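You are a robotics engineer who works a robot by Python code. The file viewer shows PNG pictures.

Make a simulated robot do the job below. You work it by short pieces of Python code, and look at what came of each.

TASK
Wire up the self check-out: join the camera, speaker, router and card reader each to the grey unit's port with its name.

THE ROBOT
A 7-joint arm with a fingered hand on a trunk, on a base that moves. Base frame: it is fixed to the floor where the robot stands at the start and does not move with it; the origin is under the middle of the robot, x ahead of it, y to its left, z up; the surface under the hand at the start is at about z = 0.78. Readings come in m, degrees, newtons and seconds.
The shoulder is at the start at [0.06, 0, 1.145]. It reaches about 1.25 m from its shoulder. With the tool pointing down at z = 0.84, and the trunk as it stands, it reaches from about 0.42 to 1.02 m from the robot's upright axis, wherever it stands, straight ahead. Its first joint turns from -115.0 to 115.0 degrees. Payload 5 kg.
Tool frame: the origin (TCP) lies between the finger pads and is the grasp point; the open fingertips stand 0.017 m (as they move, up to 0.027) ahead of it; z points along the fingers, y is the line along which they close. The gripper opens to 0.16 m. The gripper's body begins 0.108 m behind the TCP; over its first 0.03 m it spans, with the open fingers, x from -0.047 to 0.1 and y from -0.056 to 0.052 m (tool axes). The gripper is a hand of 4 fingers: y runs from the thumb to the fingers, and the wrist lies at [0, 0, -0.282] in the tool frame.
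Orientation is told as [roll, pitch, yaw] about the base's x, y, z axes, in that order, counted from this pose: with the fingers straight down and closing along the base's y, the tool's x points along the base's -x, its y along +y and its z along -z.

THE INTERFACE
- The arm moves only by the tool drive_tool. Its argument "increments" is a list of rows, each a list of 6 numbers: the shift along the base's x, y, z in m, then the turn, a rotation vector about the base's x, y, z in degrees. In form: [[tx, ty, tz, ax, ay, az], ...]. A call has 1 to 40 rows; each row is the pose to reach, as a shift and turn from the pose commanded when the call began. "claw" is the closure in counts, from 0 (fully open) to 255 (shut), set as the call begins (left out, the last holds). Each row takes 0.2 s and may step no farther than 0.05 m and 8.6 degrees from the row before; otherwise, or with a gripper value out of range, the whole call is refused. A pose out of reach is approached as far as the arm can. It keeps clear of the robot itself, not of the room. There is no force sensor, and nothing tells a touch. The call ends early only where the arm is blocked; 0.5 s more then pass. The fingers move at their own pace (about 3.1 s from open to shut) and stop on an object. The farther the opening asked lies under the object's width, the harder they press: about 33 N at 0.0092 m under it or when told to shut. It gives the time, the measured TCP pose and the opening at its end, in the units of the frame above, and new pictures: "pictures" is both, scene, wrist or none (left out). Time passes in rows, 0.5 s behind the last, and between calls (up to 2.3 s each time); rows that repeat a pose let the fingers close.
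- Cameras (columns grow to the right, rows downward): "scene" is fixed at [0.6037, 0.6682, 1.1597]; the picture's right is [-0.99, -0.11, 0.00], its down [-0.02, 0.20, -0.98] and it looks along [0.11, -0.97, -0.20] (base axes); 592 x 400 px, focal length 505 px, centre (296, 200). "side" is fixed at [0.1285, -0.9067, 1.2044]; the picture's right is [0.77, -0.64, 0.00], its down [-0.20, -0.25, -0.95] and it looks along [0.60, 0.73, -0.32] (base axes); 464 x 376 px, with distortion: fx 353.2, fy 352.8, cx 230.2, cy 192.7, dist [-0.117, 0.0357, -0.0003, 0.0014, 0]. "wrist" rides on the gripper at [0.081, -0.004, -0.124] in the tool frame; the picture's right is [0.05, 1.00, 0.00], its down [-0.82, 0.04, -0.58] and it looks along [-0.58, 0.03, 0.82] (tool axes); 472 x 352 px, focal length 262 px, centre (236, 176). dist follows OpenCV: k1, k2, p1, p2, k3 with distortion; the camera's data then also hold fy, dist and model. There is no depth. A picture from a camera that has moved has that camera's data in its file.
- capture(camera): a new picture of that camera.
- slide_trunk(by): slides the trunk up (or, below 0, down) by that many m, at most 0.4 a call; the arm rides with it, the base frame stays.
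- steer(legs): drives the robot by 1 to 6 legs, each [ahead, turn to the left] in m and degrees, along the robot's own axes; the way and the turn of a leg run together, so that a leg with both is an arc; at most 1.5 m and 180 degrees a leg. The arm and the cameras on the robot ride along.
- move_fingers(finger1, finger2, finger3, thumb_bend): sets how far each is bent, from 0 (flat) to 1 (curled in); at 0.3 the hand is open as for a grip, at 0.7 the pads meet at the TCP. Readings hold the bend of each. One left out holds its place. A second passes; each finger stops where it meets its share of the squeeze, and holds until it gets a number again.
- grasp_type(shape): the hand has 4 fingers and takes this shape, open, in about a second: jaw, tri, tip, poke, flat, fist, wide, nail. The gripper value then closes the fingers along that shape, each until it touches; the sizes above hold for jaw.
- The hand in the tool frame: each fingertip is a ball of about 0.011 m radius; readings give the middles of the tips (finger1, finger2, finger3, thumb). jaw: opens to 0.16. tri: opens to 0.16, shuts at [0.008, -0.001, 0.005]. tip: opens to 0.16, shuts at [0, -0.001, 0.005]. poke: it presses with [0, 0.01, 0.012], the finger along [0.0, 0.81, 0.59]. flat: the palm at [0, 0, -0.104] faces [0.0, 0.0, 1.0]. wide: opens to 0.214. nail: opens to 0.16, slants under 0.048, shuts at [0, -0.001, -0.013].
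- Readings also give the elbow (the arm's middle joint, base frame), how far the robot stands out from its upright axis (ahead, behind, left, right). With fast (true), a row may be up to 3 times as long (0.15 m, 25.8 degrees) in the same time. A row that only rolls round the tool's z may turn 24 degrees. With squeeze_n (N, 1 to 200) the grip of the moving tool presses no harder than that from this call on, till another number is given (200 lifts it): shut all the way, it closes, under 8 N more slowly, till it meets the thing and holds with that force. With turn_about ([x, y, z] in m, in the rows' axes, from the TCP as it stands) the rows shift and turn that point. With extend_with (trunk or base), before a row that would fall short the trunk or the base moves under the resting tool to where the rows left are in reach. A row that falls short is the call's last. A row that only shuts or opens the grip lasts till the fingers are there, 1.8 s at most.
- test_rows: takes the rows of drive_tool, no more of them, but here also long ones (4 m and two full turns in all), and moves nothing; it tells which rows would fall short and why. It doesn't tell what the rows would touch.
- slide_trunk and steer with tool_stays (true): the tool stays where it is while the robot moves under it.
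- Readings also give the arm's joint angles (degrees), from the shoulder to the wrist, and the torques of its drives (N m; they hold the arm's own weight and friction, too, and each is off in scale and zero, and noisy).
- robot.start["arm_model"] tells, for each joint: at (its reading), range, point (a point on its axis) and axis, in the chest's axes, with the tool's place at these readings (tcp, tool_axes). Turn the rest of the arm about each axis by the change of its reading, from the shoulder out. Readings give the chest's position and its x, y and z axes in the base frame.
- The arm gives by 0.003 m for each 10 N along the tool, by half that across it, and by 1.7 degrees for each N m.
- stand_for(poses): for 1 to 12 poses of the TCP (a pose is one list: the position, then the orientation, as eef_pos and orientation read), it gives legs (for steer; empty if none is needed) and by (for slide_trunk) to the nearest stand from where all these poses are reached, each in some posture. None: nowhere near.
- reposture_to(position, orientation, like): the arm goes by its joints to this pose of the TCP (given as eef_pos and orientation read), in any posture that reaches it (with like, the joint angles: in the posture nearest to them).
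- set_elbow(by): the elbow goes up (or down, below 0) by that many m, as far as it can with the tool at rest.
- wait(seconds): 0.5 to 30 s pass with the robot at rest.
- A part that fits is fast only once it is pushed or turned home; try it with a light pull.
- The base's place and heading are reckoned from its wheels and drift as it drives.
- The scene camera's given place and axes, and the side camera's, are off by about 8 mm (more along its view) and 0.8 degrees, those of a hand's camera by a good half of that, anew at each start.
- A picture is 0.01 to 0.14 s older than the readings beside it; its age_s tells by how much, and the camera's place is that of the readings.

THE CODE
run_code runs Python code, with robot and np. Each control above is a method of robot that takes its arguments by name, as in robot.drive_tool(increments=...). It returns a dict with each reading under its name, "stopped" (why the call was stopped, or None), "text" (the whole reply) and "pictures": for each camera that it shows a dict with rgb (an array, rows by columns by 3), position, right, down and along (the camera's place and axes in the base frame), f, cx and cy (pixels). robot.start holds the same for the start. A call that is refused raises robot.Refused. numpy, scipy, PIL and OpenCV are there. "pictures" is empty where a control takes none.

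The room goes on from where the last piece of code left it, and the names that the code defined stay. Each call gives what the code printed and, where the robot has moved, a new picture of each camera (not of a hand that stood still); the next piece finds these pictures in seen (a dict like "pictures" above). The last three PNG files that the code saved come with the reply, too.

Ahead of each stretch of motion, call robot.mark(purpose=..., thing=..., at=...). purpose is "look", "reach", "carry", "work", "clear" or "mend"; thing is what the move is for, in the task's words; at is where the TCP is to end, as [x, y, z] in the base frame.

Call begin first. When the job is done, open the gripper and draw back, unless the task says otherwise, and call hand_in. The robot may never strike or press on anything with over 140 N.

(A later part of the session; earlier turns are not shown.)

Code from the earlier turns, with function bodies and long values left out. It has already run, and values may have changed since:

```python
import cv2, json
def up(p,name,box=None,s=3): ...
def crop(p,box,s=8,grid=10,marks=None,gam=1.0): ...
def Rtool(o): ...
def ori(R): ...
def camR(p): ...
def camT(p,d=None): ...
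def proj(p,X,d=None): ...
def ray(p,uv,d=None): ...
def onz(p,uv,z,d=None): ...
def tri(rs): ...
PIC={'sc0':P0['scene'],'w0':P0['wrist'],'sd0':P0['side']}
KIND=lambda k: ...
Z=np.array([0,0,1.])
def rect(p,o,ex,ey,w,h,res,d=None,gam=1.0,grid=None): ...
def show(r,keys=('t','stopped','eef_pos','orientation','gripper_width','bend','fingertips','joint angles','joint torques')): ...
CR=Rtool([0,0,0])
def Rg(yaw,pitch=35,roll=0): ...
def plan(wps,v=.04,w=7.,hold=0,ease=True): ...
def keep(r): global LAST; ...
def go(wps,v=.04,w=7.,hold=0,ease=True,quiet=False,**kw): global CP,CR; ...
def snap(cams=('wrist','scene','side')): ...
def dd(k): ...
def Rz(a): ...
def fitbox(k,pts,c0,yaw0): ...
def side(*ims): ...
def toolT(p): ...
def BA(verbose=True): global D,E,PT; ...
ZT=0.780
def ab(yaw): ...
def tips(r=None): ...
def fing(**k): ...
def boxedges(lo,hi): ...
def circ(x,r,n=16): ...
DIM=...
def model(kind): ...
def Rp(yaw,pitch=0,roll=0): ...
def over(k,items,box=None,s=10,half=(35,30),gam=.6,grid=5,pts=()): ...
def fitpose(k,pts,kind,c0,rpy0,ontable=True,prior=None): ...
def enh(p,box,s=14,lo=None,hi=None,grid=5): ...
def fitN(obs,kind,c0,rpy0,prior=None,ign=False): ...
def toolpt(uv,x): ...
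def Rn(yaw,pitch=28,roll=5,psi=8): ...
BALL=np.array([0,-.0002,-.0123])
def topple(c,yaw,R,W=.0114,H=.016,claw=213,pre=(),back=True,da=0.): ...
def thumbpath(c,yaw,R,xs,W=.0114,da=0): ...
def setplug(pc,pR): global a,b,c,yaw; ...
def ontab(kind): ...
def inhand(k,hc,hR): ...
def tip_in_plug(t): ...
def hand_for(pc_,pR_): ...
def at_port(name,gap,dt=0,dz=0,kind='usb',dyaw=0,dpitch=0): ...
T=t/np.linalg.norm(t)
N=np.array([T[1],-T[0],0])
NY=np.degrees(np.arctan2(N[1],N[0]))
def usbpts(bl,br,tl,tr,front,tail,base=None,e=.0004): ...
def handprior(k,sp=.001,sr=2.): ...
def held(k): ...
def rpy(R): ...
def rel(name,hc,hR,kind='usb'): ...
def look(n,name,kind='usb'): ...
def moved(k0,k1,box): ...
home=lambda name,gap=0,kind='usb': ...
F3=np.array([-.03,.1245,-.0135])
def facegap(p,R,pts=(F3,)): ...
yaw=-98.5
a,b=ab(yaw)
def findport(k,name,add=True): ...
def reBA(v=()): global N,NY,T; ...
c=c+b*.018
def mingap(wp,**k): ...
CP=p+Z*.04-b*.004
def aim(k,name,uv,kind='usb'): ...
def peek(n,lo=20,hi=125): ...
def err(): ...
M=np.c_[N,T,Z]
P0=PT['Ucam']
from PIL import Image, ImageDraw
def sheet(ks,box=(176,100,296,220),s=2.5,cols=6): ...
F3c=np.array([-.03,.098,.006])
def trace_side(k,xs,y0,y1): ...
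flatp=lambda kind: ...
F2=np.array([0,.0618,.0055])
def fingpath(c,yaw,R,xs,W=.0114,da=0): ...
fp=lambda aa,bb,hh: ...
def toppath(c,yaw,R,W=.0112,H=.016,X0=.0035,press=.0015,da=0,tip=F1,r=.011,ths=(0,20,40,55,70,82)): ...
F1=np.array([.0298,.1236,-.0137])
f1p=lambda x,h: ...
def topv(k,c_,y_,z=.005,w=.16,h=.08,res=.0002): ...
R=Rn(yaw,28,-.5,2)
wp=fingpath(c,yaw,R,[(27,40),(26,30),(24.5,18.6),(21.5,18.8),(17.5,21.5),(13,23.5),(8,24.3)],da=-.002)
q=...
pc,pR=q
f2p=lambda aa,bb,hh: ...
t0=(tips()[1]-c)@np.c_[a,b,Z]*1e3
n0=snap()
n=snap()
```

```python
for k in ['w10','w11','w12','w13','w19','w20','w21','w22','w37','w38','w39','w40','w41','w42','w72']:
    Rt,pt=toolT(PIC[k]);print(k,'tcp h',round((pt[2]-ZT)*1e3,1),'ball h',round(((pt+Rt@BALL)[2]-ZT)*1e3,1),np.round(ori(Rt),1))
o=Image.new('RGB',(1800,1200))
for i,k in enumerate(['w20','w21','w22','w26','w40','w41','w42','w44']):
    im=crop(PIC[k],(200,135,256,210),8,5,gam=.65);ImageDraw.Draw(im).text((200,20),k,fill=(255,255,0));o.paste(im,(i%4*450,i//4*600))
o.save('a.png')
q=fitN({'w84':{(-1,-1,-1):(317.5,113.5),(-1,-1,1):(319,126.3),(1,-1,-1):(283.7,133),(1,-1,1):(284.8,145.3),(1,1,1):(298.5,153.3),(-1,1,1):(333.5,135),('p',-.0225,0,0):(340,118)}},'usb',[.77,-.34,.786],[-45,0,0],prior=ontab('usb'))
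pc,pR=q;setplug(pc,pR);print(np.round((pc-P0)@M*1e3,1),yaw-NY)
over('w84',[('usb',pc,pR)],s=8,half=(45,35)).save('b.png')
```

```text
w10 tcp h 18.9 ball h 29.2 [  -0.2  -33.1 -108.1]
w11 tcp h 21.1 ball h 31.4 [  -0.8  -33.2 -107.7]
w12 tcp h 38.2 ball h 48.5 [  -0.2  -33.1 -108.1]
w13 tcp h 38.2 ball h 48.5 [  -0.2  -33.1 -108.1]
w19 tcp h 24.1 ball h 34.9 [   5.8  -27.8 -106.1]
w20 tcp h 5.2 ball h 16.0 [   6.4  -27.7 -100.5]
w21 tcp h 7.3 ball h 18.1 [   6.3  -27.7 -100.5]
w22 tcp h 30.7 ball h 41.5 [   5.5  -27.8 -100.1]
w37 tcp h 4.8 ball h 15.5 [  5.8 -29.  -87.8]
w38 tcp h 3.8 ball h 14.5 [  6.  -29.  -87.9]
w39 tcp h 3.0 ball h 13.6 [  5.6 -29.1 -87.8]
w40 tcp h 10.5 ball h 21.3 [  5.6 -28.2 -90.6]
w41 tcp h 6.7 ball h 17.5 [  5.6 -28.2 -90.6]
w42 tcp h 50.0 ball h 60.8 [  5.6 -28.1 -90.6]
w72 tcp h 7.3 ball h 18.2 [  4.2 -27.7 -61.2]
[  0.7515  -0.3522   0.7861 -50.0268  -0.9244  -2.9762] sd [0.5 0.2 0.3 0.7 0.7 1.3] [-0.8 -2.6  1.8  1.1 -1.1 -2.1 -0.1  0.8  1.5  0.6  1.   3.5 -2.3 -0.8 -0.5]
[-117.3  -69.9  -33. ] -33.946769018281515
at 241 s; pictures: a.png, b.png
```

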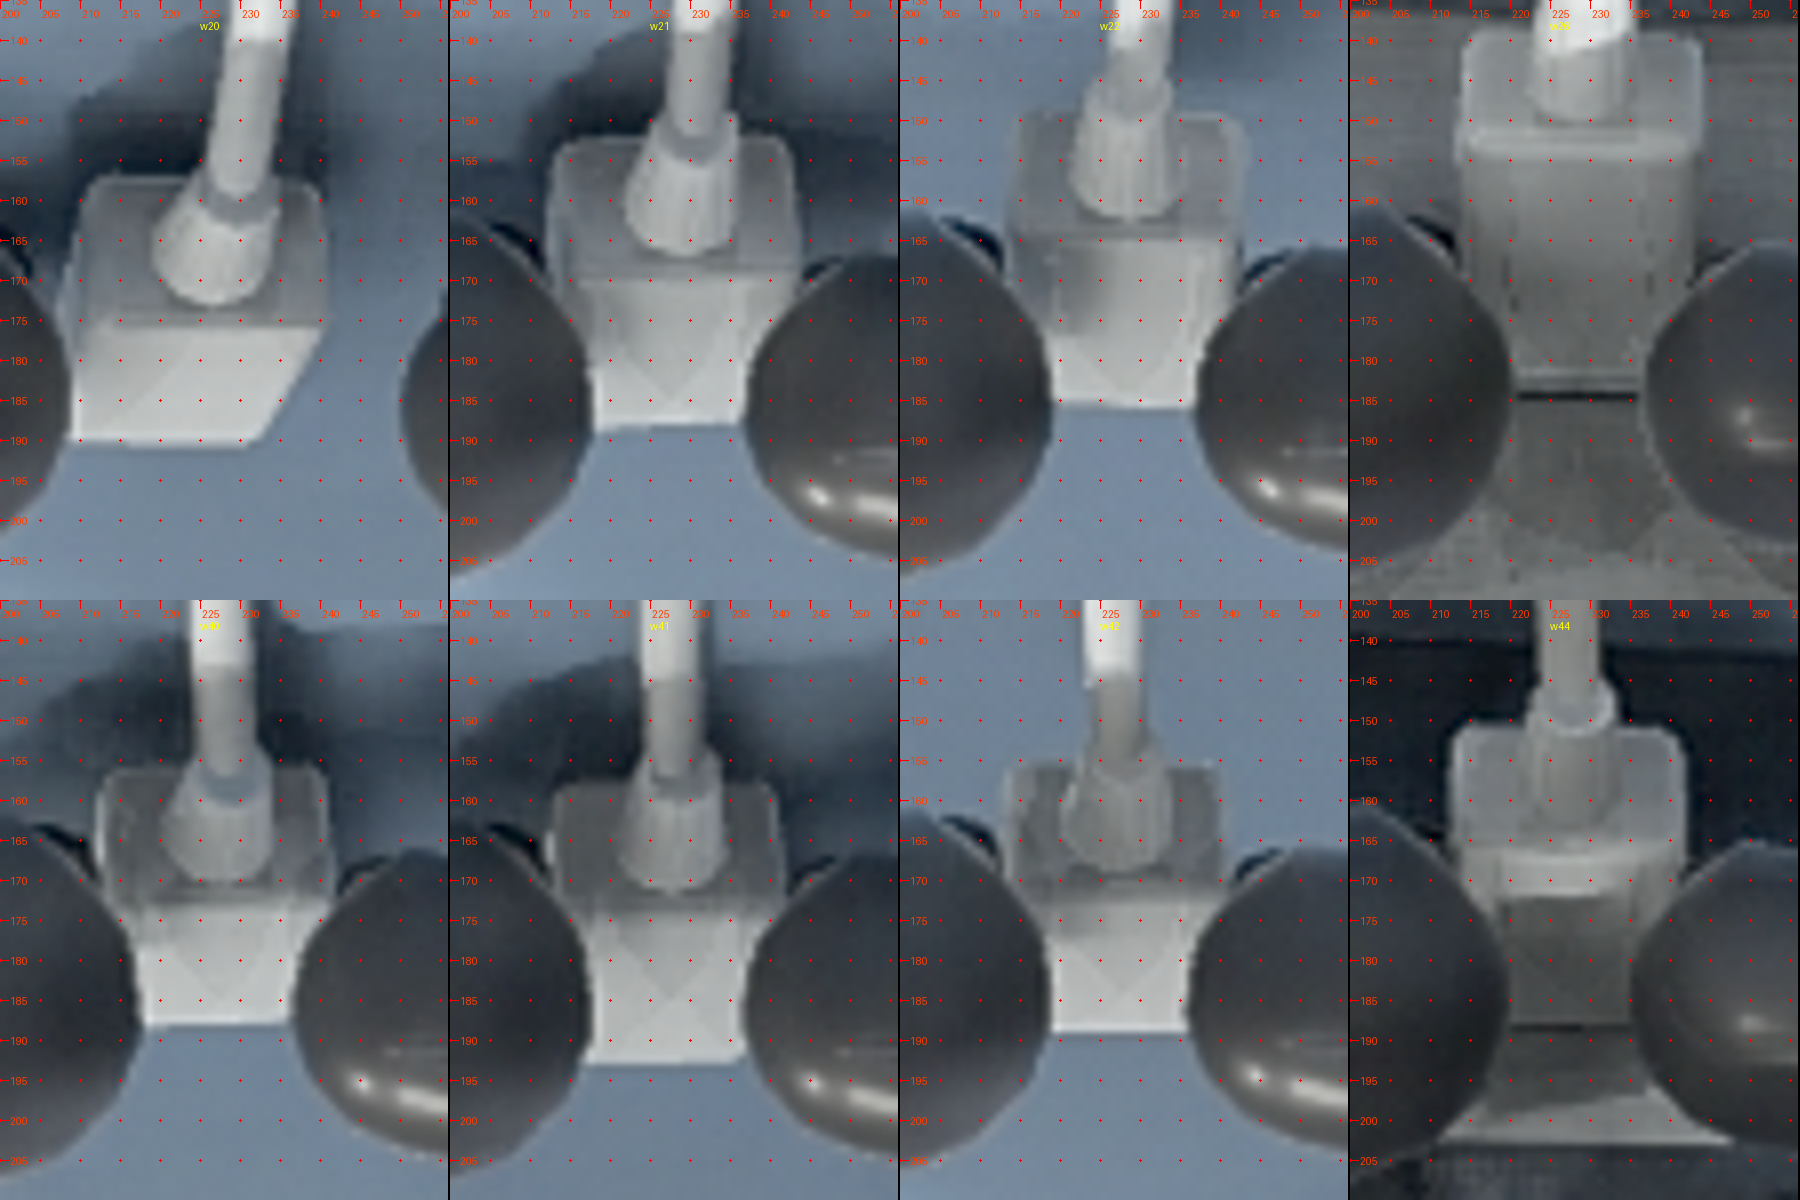

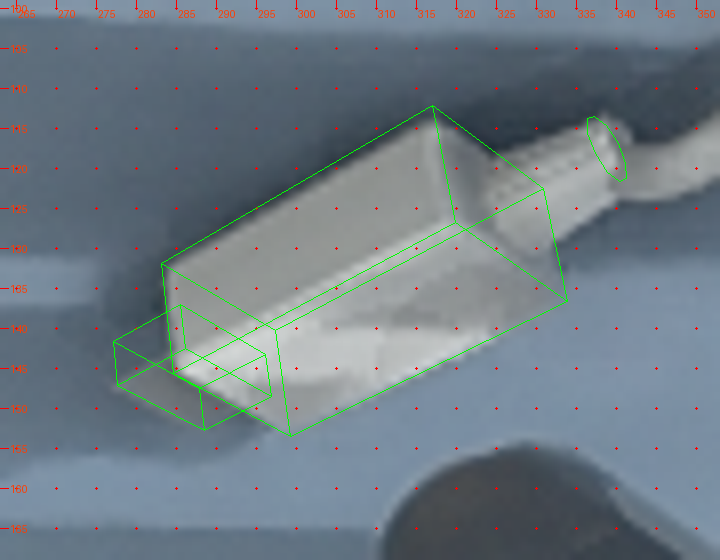

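```python
R=Rn(yaw,29,5,2)
BM=np.array([0,-.001,-.0125])
ph=c-a*.010+Z*.036-R@BM
print(facegap(ph,R,(F3,F3c)))
robot.mark(purpose='reach',thing='white camera cable plug',at=(ph-Z*.022).tolist())
r=go([(CP+Z*.008+b*.02,Rn(yaw,28,3,22)),(ph+Z*.004,R),(ph,R)],v=[.012,.014,.006],claw=212,hold=1)
n=snap()
over('w%d'%n,[('usb',pc,pR)],s=11,half=(45,38)).save('a.png')
```

```text
[0.038, 0.043]
{'t': 243.8, 'stopped': None, 'eef_pos': [0.7503, -0.3476, 0.8043], 'orientation': [5.6, -28.8, -50.7], 'gripper_width': 0.0282, 'bend': [0.03, 0.68, 0.02, 0.53], 'fingertips': [[0.0296, 0.1215, -0.0117], [0.0005, 0.0237, -0.0117], [-0.0292, 0.1241, -0.0154], [0.0004, -0.0275, -0.0143]], 'joint angles': [13.0, 49.1, -14.2, 106.1, -30.8, -2.7, -29.6], 'joint torques': [-0.2, -43.23, -9.4, -11.03, 0.06, -1.18, -0.43]}
rows 9 err mm [-0.3  0.1 -0.9] deg [-0.    0.13  0.04]
snap 85
at 244 s; pictures: scene, wrist, side, a.png
```

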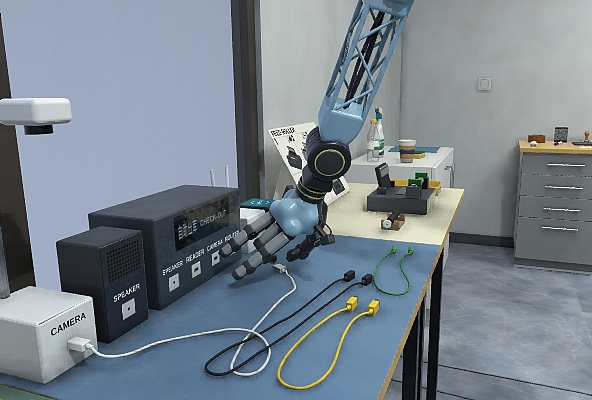

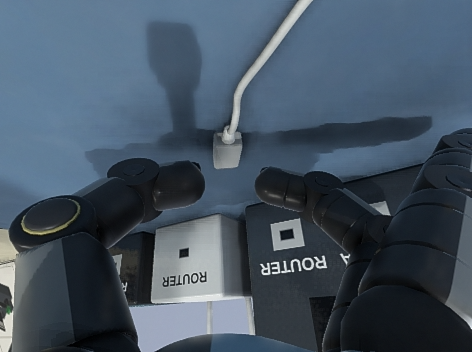

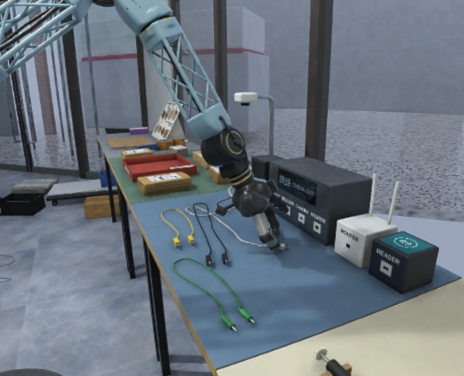

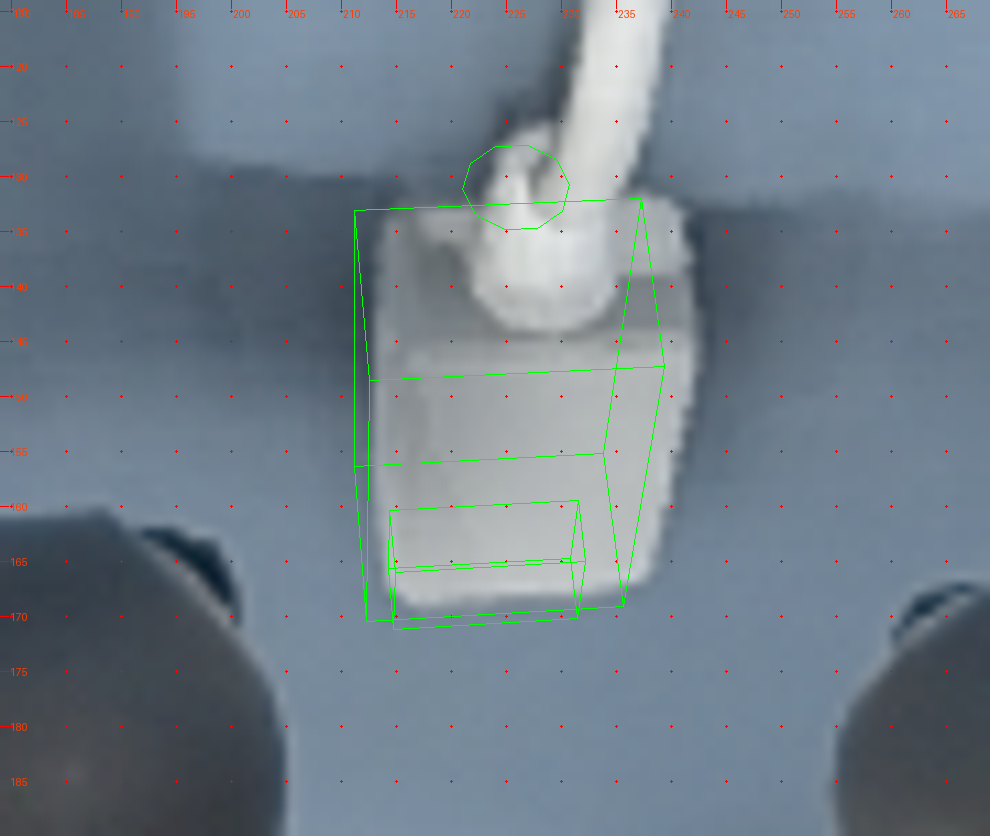

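```python
q=fitN({'w85':usbpts((213.7,133),(241,131.6),(213,145.5),(242.7,144.3),168.5,(228,128.7))},'usb',pc,[yaw,0,0],prior=ontab('usb'))
pc,pR=q;setplug(pc,pR)
R=Rn(yaw,29,5,2)
ph=c-a*.009+Z*.0135-R@BM
r=go([(ph,R)],v=.006,claw=217,quiet=True);err()
n0=snap(('wrist',))
r=go([(ph,R)],hold=2,ease=False,claw=233,squeeze_n=12)
n=snap(('wrist',))
side(crop(PIC['w%d'%n0],(195,140,265,210),9,5,gam=.65),crop(PIC['w%d'%n],(195,140,265,210),9,5,gam=.65)).save('a.png')
```

```text
[  0.752   -0.3493   0.7865 -46.6494  -3.7179  -0.1162] sd [0.5 0.4 0.4 1.5 0.9 1.2] [ 0.8 -1.7 -1.1 -0.8  2.9  1.3 -1.8  1.6  0.6 -0.8 -1.2  0.2]
short by N,T,Z [ 1.3 -0.7 -0.6]
snap 86
{'t': 247.2, 'stopped': None, 'eef_pos': [0.7521, -0.3443, 0.7839], 'orientation': [6.4, -28.6, -48.0], 'gripper_width': 0.0132, 'bend': [0.08, 0.72, 0.19, 0.57], 'fingertips': [[0.0293, 0.117, -0.0083], [-0.0001, 0.0161, -0.0114], [-0.0301, 0.1045, -0.0021], [-0.0004, -0.0197, -0.014]], 'joint angles': [14.1, 50.9, -13.5, 105.9, -35.9, -5.7, -27.1], 'joint torques': [3.07, -41.23, -10.51, -8.72, -0.2, -0.08, -0.63]}
rows 3 err mm [0.6 1.3 1.2] deg [ 0.61 -0.26 -0.25]
snap 87
at 247 s; pictures: scene, wrist, side, a.png
```

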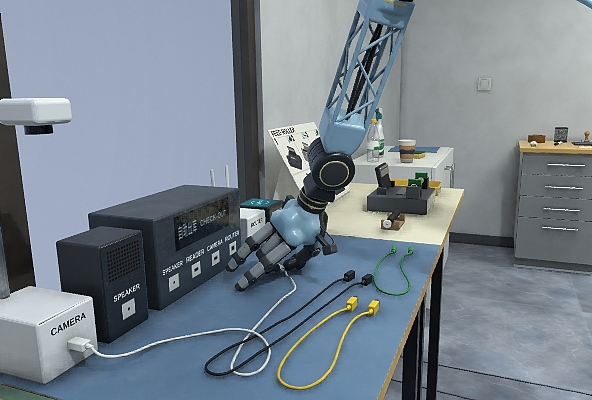

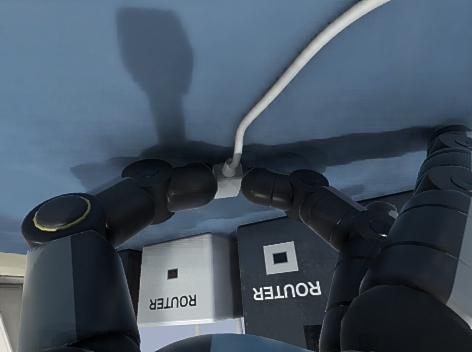

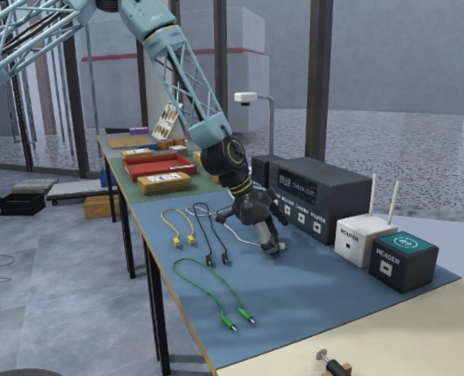

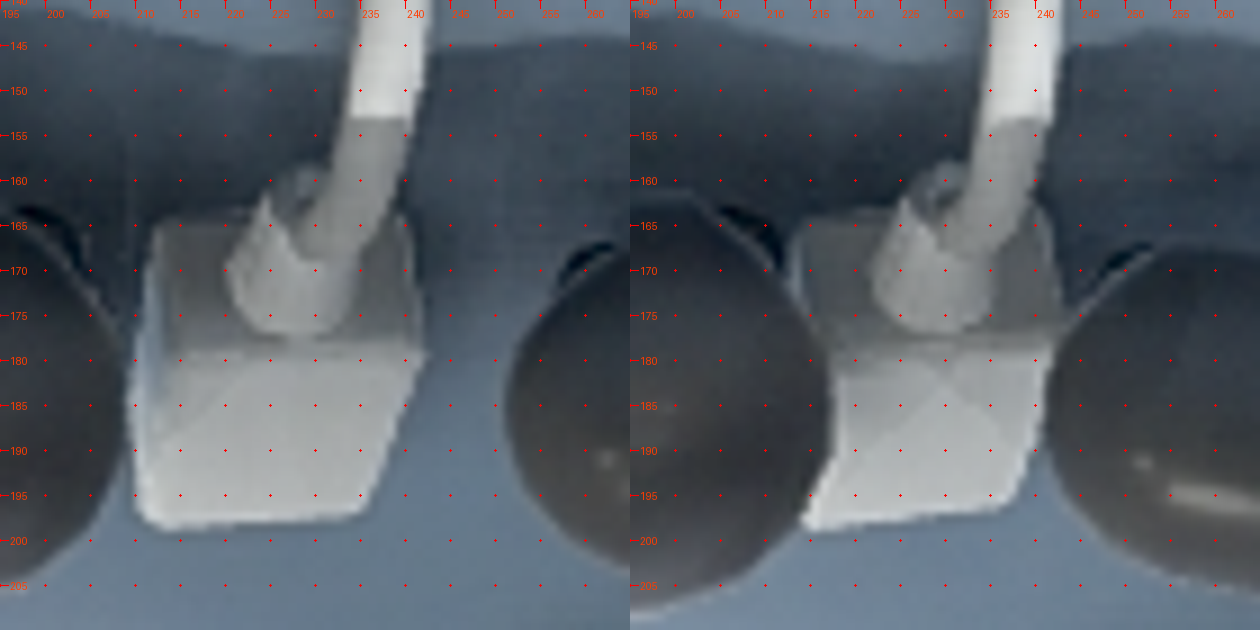

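```python
robot.mark(purpose='carry',thing='white camera cable plug',at=(PT['Ucam']-N*.02).tolist())
R2=Rn(NY+2,29,5,4)
p2=PT['Ucam']-N*.075-T*.012+Z*.009-R2@BM
wp=[(ph+Z*.012,R),(p2,R2)]
print(mingap(wp))
r=go(wp,v=[.006,.014],claw=238,squeeze_n=20,hold=1)
n=snap()
side(crop(PIC['w%d'%n],(195,140,265,210),10,5,gam=.65),crop(PIC['sd%d'%n],(260,200,310,245),14,5,gam=.65)).save('a.png')
```

```text
0.044
{'t': 249.9, 'stopped': None, 'eef_pos': [0.8153, -0.3085, 0.8162], 'orientation': [5.4, -29.0, -12.5], 'gripper_width': 0.0104, 'bend': [0.05, 0.73, 0.06, 0.58], 'fingertips': [[0.03, 0.1188, -0.0103], [-0.0006, 0.015, -0.0134], [-0.0299, 0.1203, -0.0124], [0.0, -0.0179, -0.0142]], 'joint angles': [48.0, 54.7, 30.3, 98.6, -61.2, 9.7, -55.0], 'joint torques': [0.53, -44.8, 3.67, -10.5, -0.03, -1.51, -0.46]}
rows 11 err mm [ 0.7 -1.1 -1.1] deg [-0.29 -0.06  0.19]
snap 88
at 250 s; pictures: scene, wrist, side, a.png
```

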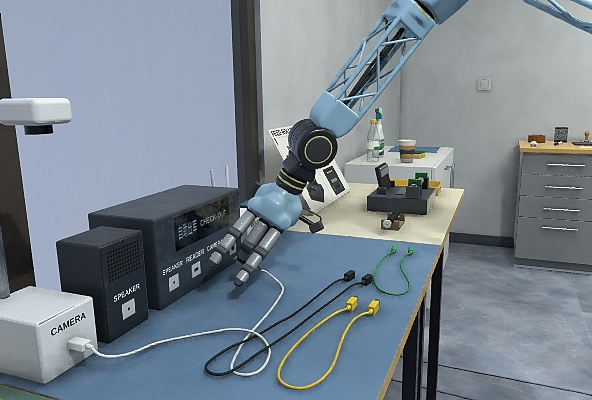

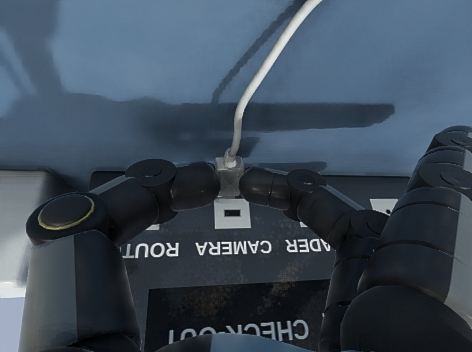

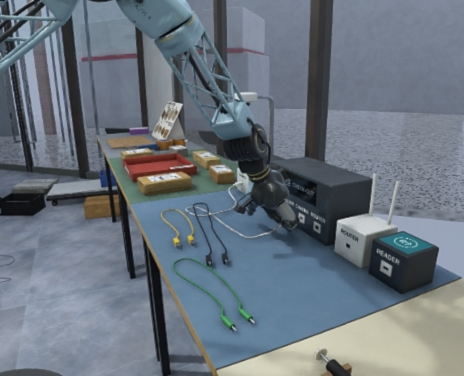

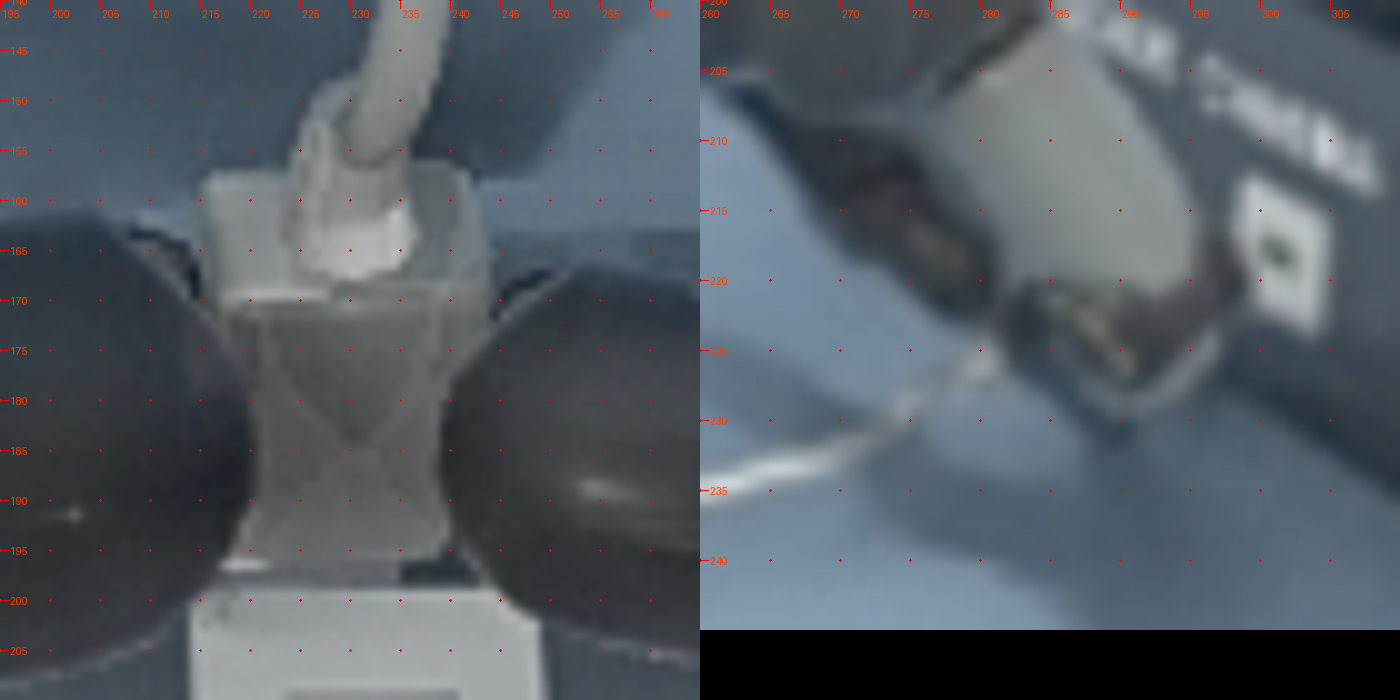

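```python
hc,hR=fitN({'w88':{**usbpts((215,157.3),(242,155.8),(215.7,170.3),(244.3,168.7),196.8,(229.3,151)),('p',.021,0,.00225):(None,198.6)}},'usb',[.818,-.308,.818],[-14,-10,0])
HC,HR=inhand('w88',hc,hR);print(HC,rpy(Rtool([0,0,0])@HR))
for dy,dp in((0,0),(5,0),(5,-4)):
    pp,Rr=at_port('Ucam',0,dyaw=dy,dpitch=dp);print(pp,ori(Rr),facegap(pp,Rr,(F3,F3c,[0,-.0179,-.0142],[0,.015,-.0134],[-.047,0,-.108],[-.047,-.056,-.108],[-.05,0,-.138])))
over('w88',[('usb',hc,hR)],s=11,half=(35,38)).save('a.png')
```

```text
[  0.8182  -0.3078   0.8181  -9.2561 -13.2065  -1.7762] sd [1.7 0.4 0.9 1.5 0.8 1.1] [ 0.  -0.6  0.  -0.5  0.3  0.3 -0.3  0.2 -1.3 -0.   0.5  1.4]
[-0.0036 -0.0007  0.0012] [ 1.8572 15.9693 -5.7001]
[ 0.8672 -0.3119  0.8194] [  6.4495 -15.688  -19.6268] [-0.012, -0.016, 0.022, 0.021, 0.002, 0.004, 0.007]
[ 0.8668 -0.3134  0.8194] [  6.4495 -15.688  -14.6268] [-0.001, -0.008, 0.02, 0.022, 0.001, -0.002, 0.006]
[ 0.8668 -0.3134  0.8182] [  6.712  -19.6802 -14.7066] [0.001, -0.007, 0.021, 0.023, 0.009, 0.005, 0.016]
at 250 s; pictures: a.png
```

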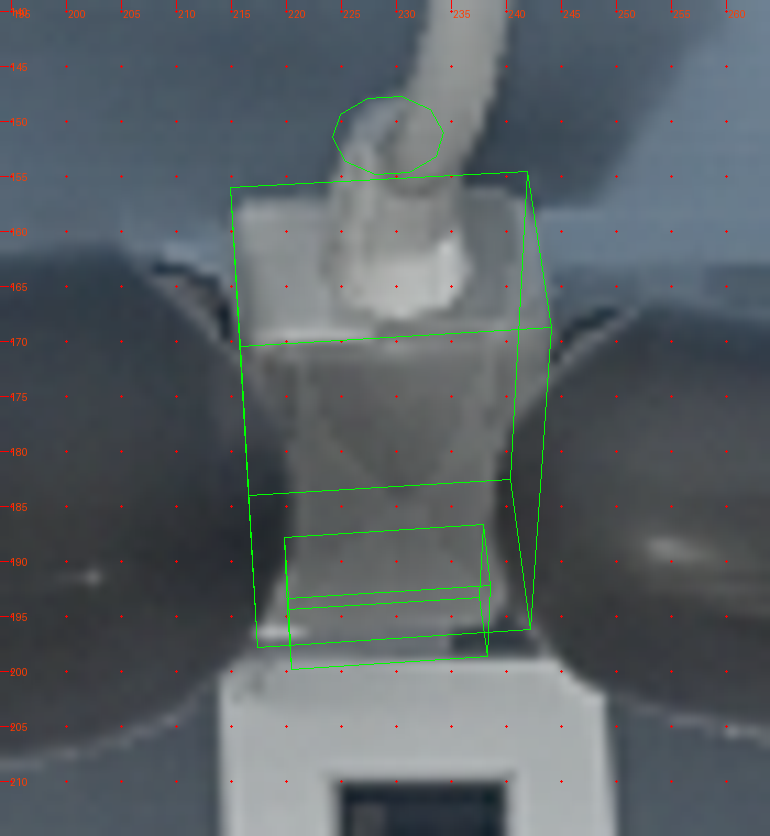

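```python
bm=np.array([0,-.0012,-.0138]);print('balls in plug',np.round(HR.T@(bm-HC)*1e3,1))
cb=np.r_[hc[:2],ZT+.0056]-N*.004
pa_,Ra_=hand_for(cb,Rp(NY+4,0,0))
ballw=pa_+Ra_@bm;print(ballw[2]-ZT,ori(Ra_))
Rb=Rn(NY+4,35,5,4)
pb_=ballw-Z*.001-Rb@bm
print(mingap([(pa_,Ra_),(pb_,Rb)]),(pb_+Rb@F1)[2]-ZT)
robot.mark(purpose='mend',thing='white camera cable plug',at=pb_.tolist())
r=go([(pa_+Z*.008,Ra_),(pa_-Z*.001,Ra_)],v=[.008,.004],w=5,quiet=True)
r=go([(pb_,Rb)],w=4,hold=1)
n=snap()
side(crop(PIC['w%d'%n],(195,140,265,210),10,5,gam=.65),crop(PIC['sd%d'%n],(260,205,310,250),14,5,gam=.65)).save('a.png')
```

```text
balls in plug [-7.6 -1.7 13.3]
0.018947210758617605 [  6.4495 -15.688  -15.6268]
0.053 0.011715108576850763
{'t': 253.8, 'stopped': None, 'eef_pos': [0.8154, -0.3038, 0.7876], 'orientation': [6.4, -34.8, -11.7], 'gripper_width': 0.0105, 'bend': [0.05, 0.72, 0.05, 0.58], 'fingertips': [[0.0297, 0.1199, -0.0101], [-0.0002, 0.0156, -0.0121], [-0.0291, 0.12, -0.0106], [0.0, -0.0179, -0.0142]], 'joint angles': [35.5, 53.5, 11.1, 101.0, -59.0, -9.6, -50.7], 'joint torques': [0.3, -43.82, -2.41, -9.14, -0.04, -1.37, -0.35]}
rows 8 err mm [0.7 1.9 0.8] deg [ 0.25 -0.    0.05]
snap 89
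at 254 s; pictures: scene, wrist, side, a.png
```

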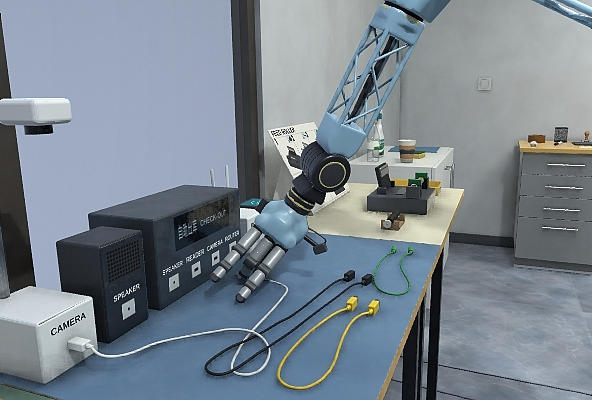

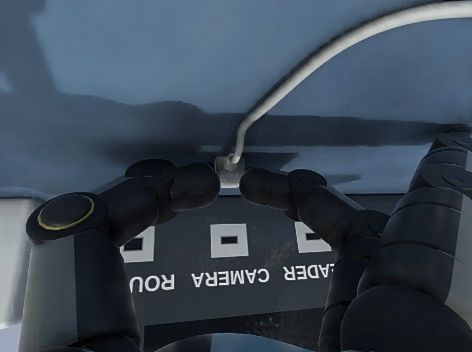

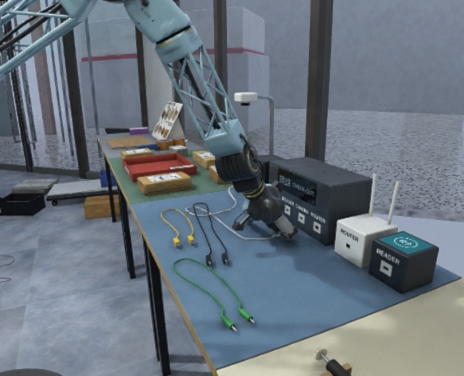

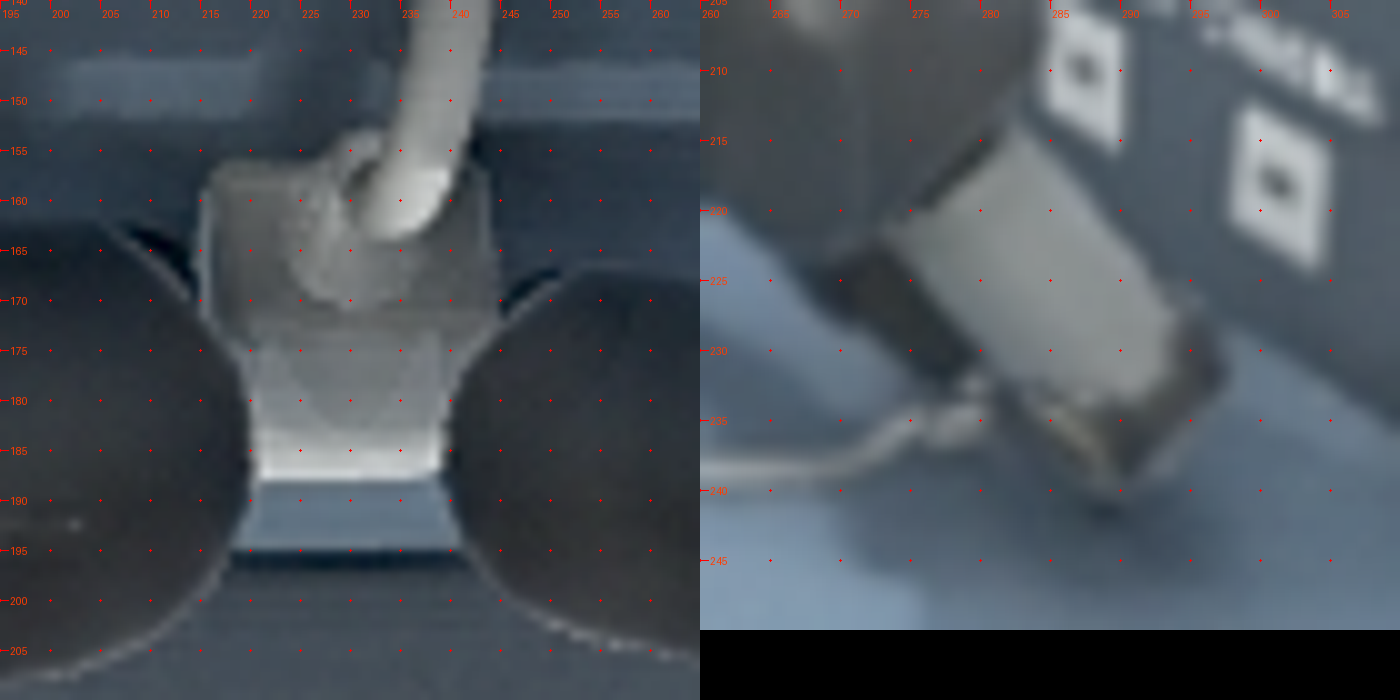

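```python
robot.mark(purpose='carry',thing='white camera cable plug',at=(PT['Ucam']-N*.02).tolist())
r=go([(pb_,Rb)],hold=2,ease=False,claw=255,squeeze_n=30,quiet=True)
p2=pb_+Z*.0335+N*.008
print(facegap(p2,Rb,(F3,F3c)))
r=go([(pb_+Z*.01,Rb),(p2,Rb)],v=[.005,.008],hold=1)
fing(finger1=0,finger3=0)
n=snap()
side(crop(PIC['w%d'%n],(195,140,265,220),11,5,gam=.65)).save('a.png')
```

```text
[0.062, 0.047]
{'t': 256.8, 'stopped': None, 'eef_pos': [0.8233, -0.3084, 0.8195], 'orientation': [6.0, -34.8, -11.5], 'gripper_width': 0.0089, 'bend': [0.26, 0.73, 0.26, 0.58], 'fingertips': [[0.0299, 0.0957, 0.0038], [-0.0002, 0.0156, -0.0121], [-0.0298, 0.0952, 0.0045], [-0.0003, -0.0187, -0.0128]], 'joint angles': [40.3, 51.9, 18.0, 100.6, -63.4, -4.1, -48.9], 'joint torques': [0.12, -45.13, 0.14, -11.98, -0.05, -1.67, -0.54]}
rows 8 err mm [ 0.9 -0.5 -0.8] deg [-0.07  0.06  0.02]
257.8 0.1313 [0.02, 0.73, 0.01, 0.58] [[0.0304, 0.1255, -0.0148], [-0.0002, 0.0156, -0.0121], [-0.0301, 0.124, -0.0149], [-0.0003, -0.0187, -0.0128]] [0.8232, -0.3086, 0.8195] [6.1, -34.8, -11.6]
snap 90
at 258 s; pictures: scene, wrist, side, a.png
```

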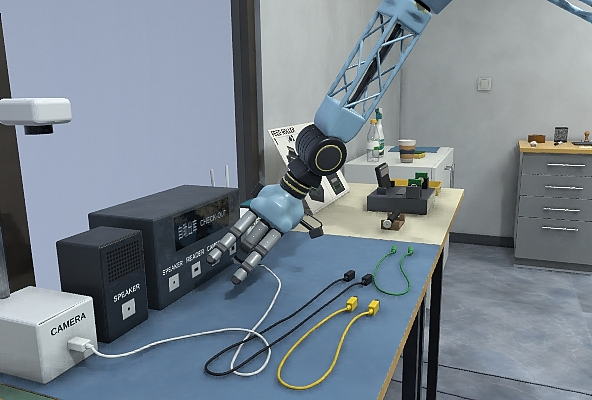

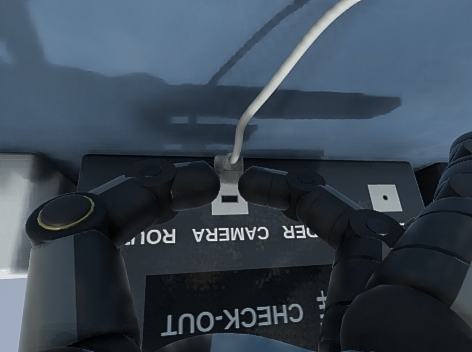

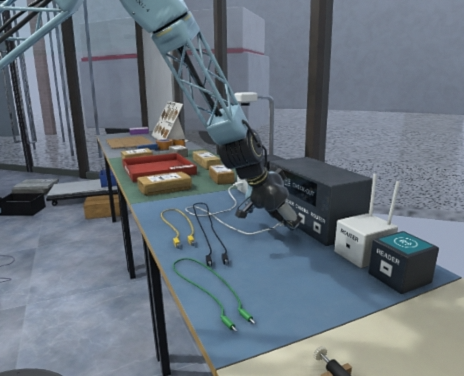

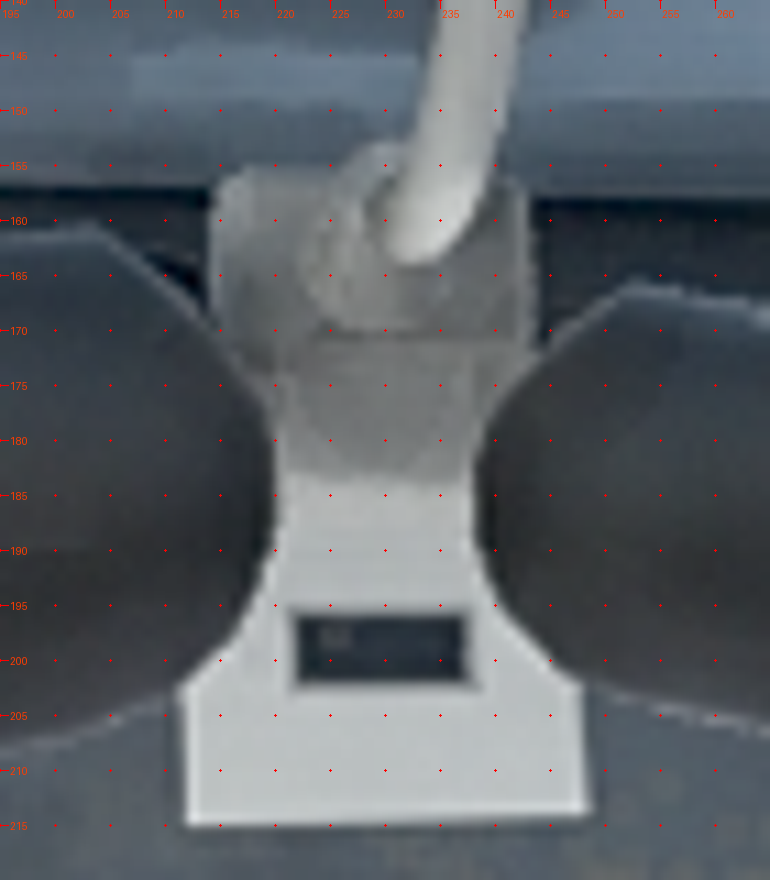

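```python
hc,hR=fitN({'w90':usbpts((214,155),(242.6,155.7),(213.7,170.7),(243.8,171.5),183.7,(229.3,157))},'usb',[.825,-.308,.818],[-12,4,0])
HC,HR=inhand('w90',hc,hR);print(HC,rpy(Rtool([0,0,0])@HR),np.round(HR.T@(bm-HC)*1e3,1))
e=aim('w90','Ucam',(229.6,198.9))
for dy,dp in((0,0),(4,0),(5,0)):
    pp,Rr=at_port('Ucam',0,dyaw=dy,dpitch=dp);print(pp,ori(Rr),facegap(pp,Rr,(F3,[0,-.0179,-.0142],[0,.015,-.0134],[-.047,-.056,-.108])))
side(over('w90',[('usb',hc,hR)],s=11,half=(35,38),pts=[PT['Ucam']]),enh(PIC['w90'],(205,145,255,195),14)).save('a.png')
```

```text
[ 0.8254 -0.3102  0.8167 -9.6211  2.8714  2.5968] sd [2.  0.5 0.8 1.7 0.8 1. ] [ 1.3 -1.7 -0.5 -2.   1.3  2.1 -2.2  1.3  0.6  0.1 -0.3]
[-0.0005 -0.0019  0.0042] [-2.1637 37.7718 -3.6502] [-11.4  -0.2  13.9]
tip - slot N,T,Z mm [-37.1  -8.2  -3.5] slot - model [1.4 0.1]
[ 0.8682 -0.3113  0.8221] [  2.942  -37.8244 -16.1736] [0.005, 0.025, 0.025, 0.044]
[ 0.8678 -0.3124  0.8221] [  2.942  -37.8244 -12.1736] [0.014, 0.023, 0.026, 0.04]
[ 0.8677 -0.3126  0.8221] [  2.942  -37.8244 -11.1736] [0.016, 0.023, 0.026, 0.039]
at 258 s; pictures: a.png
```

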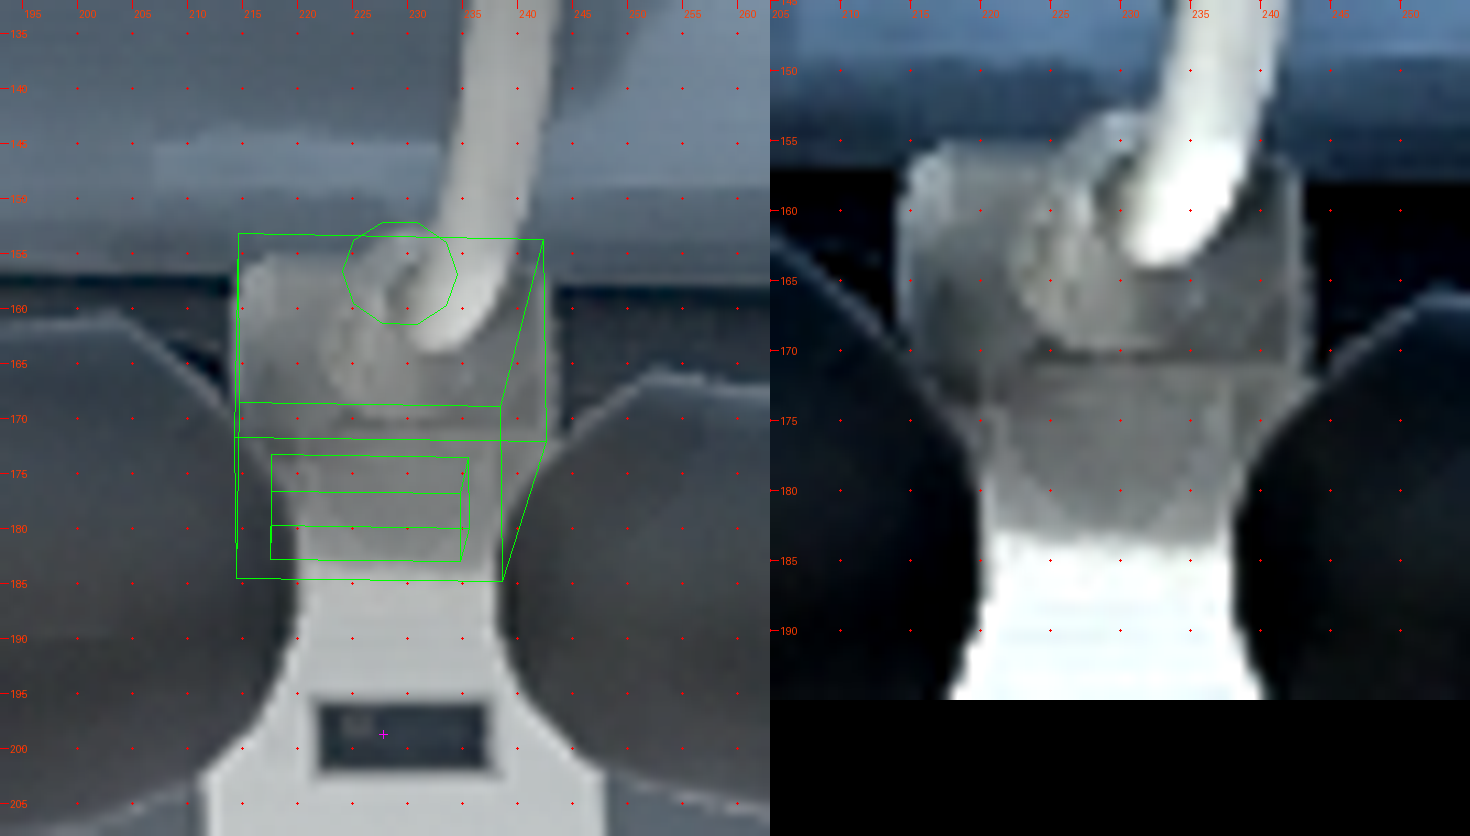

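```python
DT={'Ucam':.0014}
def atp(name,gap,dyaw=4,dz=0,dt=0,kind='usb',dpitch=0):
    # the tongue's middle (not the housing's front) is put on the slot's line
    l=DIM[kind][3]
    return at_port(name,gap,dt=DT.get(name,0)+dt-np.sin(np.radians(dyaw))*l*.6,dz=dz,kind=kind,dyaw=dyaw,dpitch=dpitch)
w1=atp('Ucam',.02);w2=atp('Ucam',.0115)
robot.mark(purpose='work',thing='white camera cable plug into the CAMERA port',at=atp('Ucam',0)[0].tolist())
r=go([w1,w2],v=[.008,.004],hold=2)
n=snap()
q=held('w%d'%n);rel('Ucam',*q)
side(over('w%d'%n,[('usb',)+q],box=(200,145,260,210),s=11,pts=[PT['Ucam']+T*.0014]),enh(PIC['w%d'%n],(200,145,260,210),11)).save('a.png')
```

```text
{'t': 259.7, 'stopped': None, 'eef_pos': [0.8575, -0.3074, 0.8218], 'orientation': [3.1, -37.7, -12.0], 'gripper_width': 0.1322, 'bend': [0.0, 0.73, 0.01, 0.58], 'fingertips': [[0.0305, 0.1259, -0.0164], [-0.0002, 0.0156, -0.0121], [-0.0298, 0.1238, -0.0144], [-0.0002, -0.018, -0.0133]], 'joint angles': [28.4, 51.8, 5.2, 98.0, -53.5, -9.5, -49.9], 'joint torques': [0.78, -48.34, -3.47, -13.22, 0.08, -1.92, -0.36]}
rows 9 err mm [ 0.4  0.7 -0.3] deg [0.15 0.1  0.27]
snap 91
tip to port N,T,Z mm [-3.9  3.4 -0.3] yaw,pitch,roll [4.1 0.1 0. ]
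at 260 s; pictures: scene, wrist, side, a.png
```

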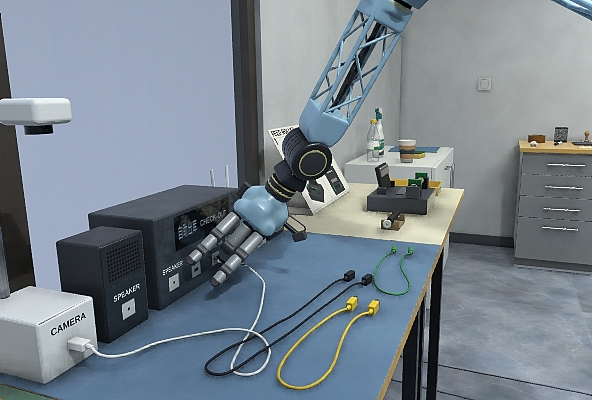

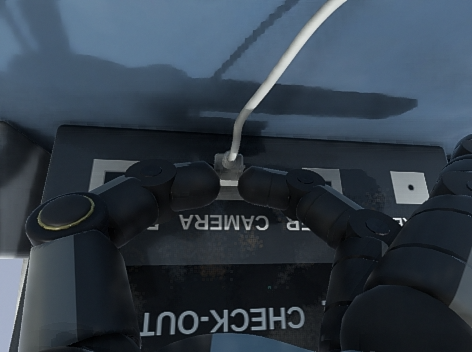

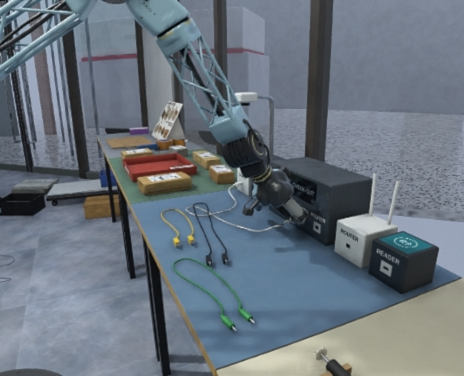

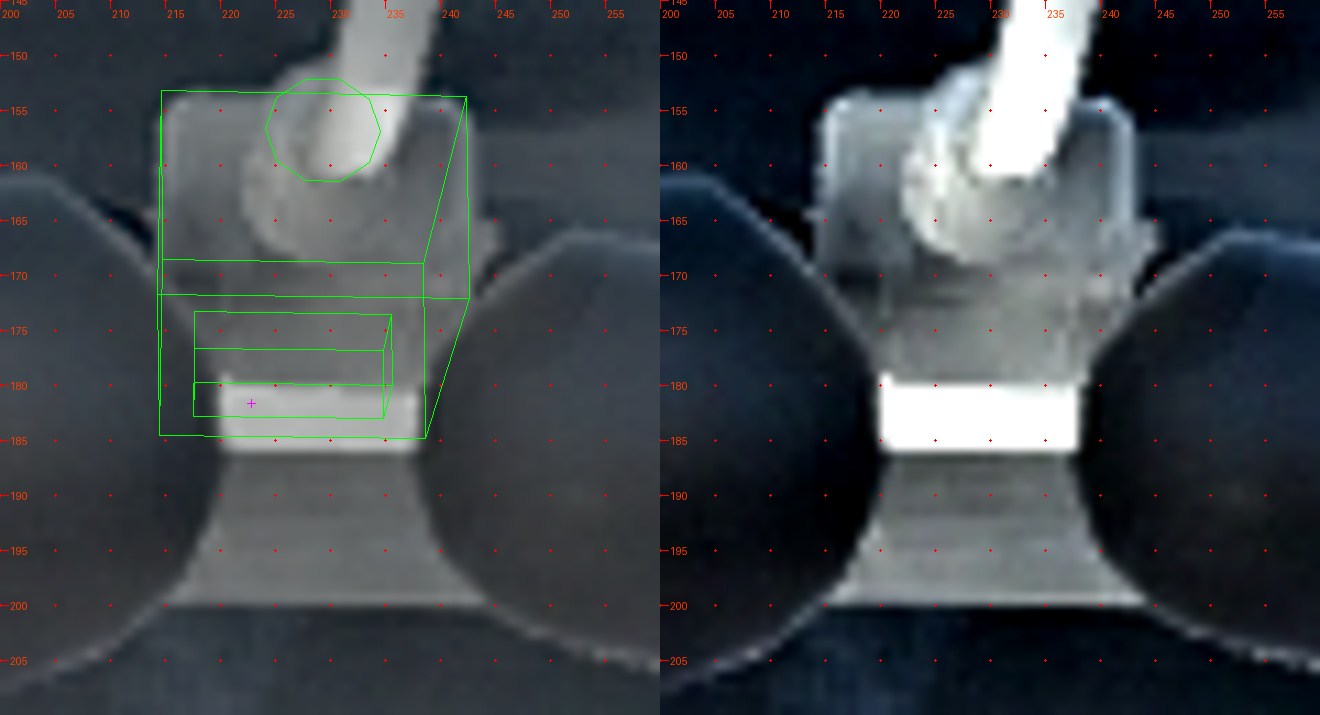

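```python
from scipy.optimize import least_squares, minimize
from scipy.ndimage import gaussian_filter, map_coordinates
def handmask(k):
    # pixels that the hand or plug covers (fixed polygon for the nail pinch)
    m=np.ones((352,472),np.uint8)
    cv2.fillPoly(m,[np.array([(0,352),(0,215),(40,180),(120,152),(210,150),(210,140),(250,140),(250,160),(320,162),(372,195),(410,150),(430,120),(472,110),(472,352),(322,352),(330,262),(318,240),(290,222),(250,211),(238,192),(220,192),(214,210),(165,218),(135,250),(150,352)])],0)
    m[330:]=0;return m
def register(k0,k1,name,w=.30,h=.12,zc=.03,res=.0005,show=None):
    """shift (T,Z,N) of the face as seen in k1 against k0"""
    P=PT[name];xs=np.arange(-w/2,w/2,res);ys=np.arange(-h/2,h/2,res)+zc
    G=(P+xs[None,:,None]*T+ys[:,None,None]*Z).reshape(-1,3)
    def feat(k):
        g=np.log(PIC[k]['rgb'].astype(float).mean(2)+10);return gaussian_filter(g,.7)-gaussian_filter(g,3.5)
    f0,f1=feat(k0),feat(k1);m0=cv2.erode(handmask(k0),np.ones((9,9)));m1=cv2.erode(handmask(k1),np.ones((9,9)))
    def samp(f,uv,o=1):return map_coordinates(f,[uv[:,1]-.5,uv[:,0]-.5],order=o,cval=0)
    u0=proj(PIC[k0],G,dd(k0));u1=proj(PIC[k1],G,dd(k1))
    ok=(samp(m0,u0,0)>0)&(samp(m1,u1,0)>0)&(G[:,2]>ZT+.008)
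    G=G[ok];a0=samp(f0,u0[ok])
    def r(x):
        Gx=G+T*x[0]*1e-3+Z*x[1]*1e-3+N*x[2]*1e-3+np.radians(x[3])*np.cross(N,G-P)+np.radians(x[4])*np.cross(Z,G-P)
        return np.r_[samp(f1,proj(PIC[k1],Gx,dd(k1)))-a0,x[2]*.5,x[3]*2,x[4]*2]
    s=least_squares(r,np.zeros(5),loss='soft_l1',f_scale=.1,diff_step=None,x_scale=1.,jac=lambda x:np.array([(r(x+d)-r(x-d))/.2 for d in np.eye(5)*.1]).T)
    print('face shift T,Z,N mm, roll,yaw',np.round(s.x,2),'corr',round(np.corrcoef(a0,s.fun[:-3]+a0)[0,1],2),ok.sum())
    return s.x
x=register('w90','w91','Ucam')
hc,hR=fitN({'w91':{k_:v_ for k_,v_ in usbpts((214,153.2),(242.6,153.8),(213.7,169),(243.8,169.7),186.2,(228.8,154.8)).items()}},'usb',hc,[-12,-3,0],prior=handprior('w91',.0007,8))
HC,HR=inhand('w91',hc,hR);print(HC,rpy(Rtool([0,0,0])@HR),np.round(HR.T@(bm-HC)*1e3,1))
rel('Ucam',hc,hR);print('slot at T,Z',1.4+x[0],.1+x[1])
over('w91',[('usb',hc,hR)],box=(200,145,260,210),s=11,pts=[PT['Ucam']+T*(.0014+x[0]*1e-3)+Z*x[1]*1e-3+N*x[2]*1e-3]).save('a.png')
```

```text
face shift T,Z,N mm, roll,yaw [ 1.39 -0.24  0.1   0.02 -0.05] corr 0.95 29899
[  0.8602  -0.3086   0.8192 -11.0873  -5.1242   0.0865] sd [0.6 0.4 0.3 1.4 0.7 0.9] [ 1.3 -0.1 -0.8 -0.5  1.1  1.9 -2.2  1.1 -0.6  0.4 -1.9 -0.1  0.3 -0.5 -0.1 -0.6 -0.1]
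[-0.0006 -0.0017  0.0038] [-0.7073 32.6403 -2.7012] [-10.   -0.2  14.5]
tip to port N,T,Z mm [-4.2  3.9  2. ] yaw,pitch,roll [ 5.  -5.1  0.1]
slot at T,Z 2.7909680134369554 -0.14040157376182516
at 260 s; pictures: a.png
```

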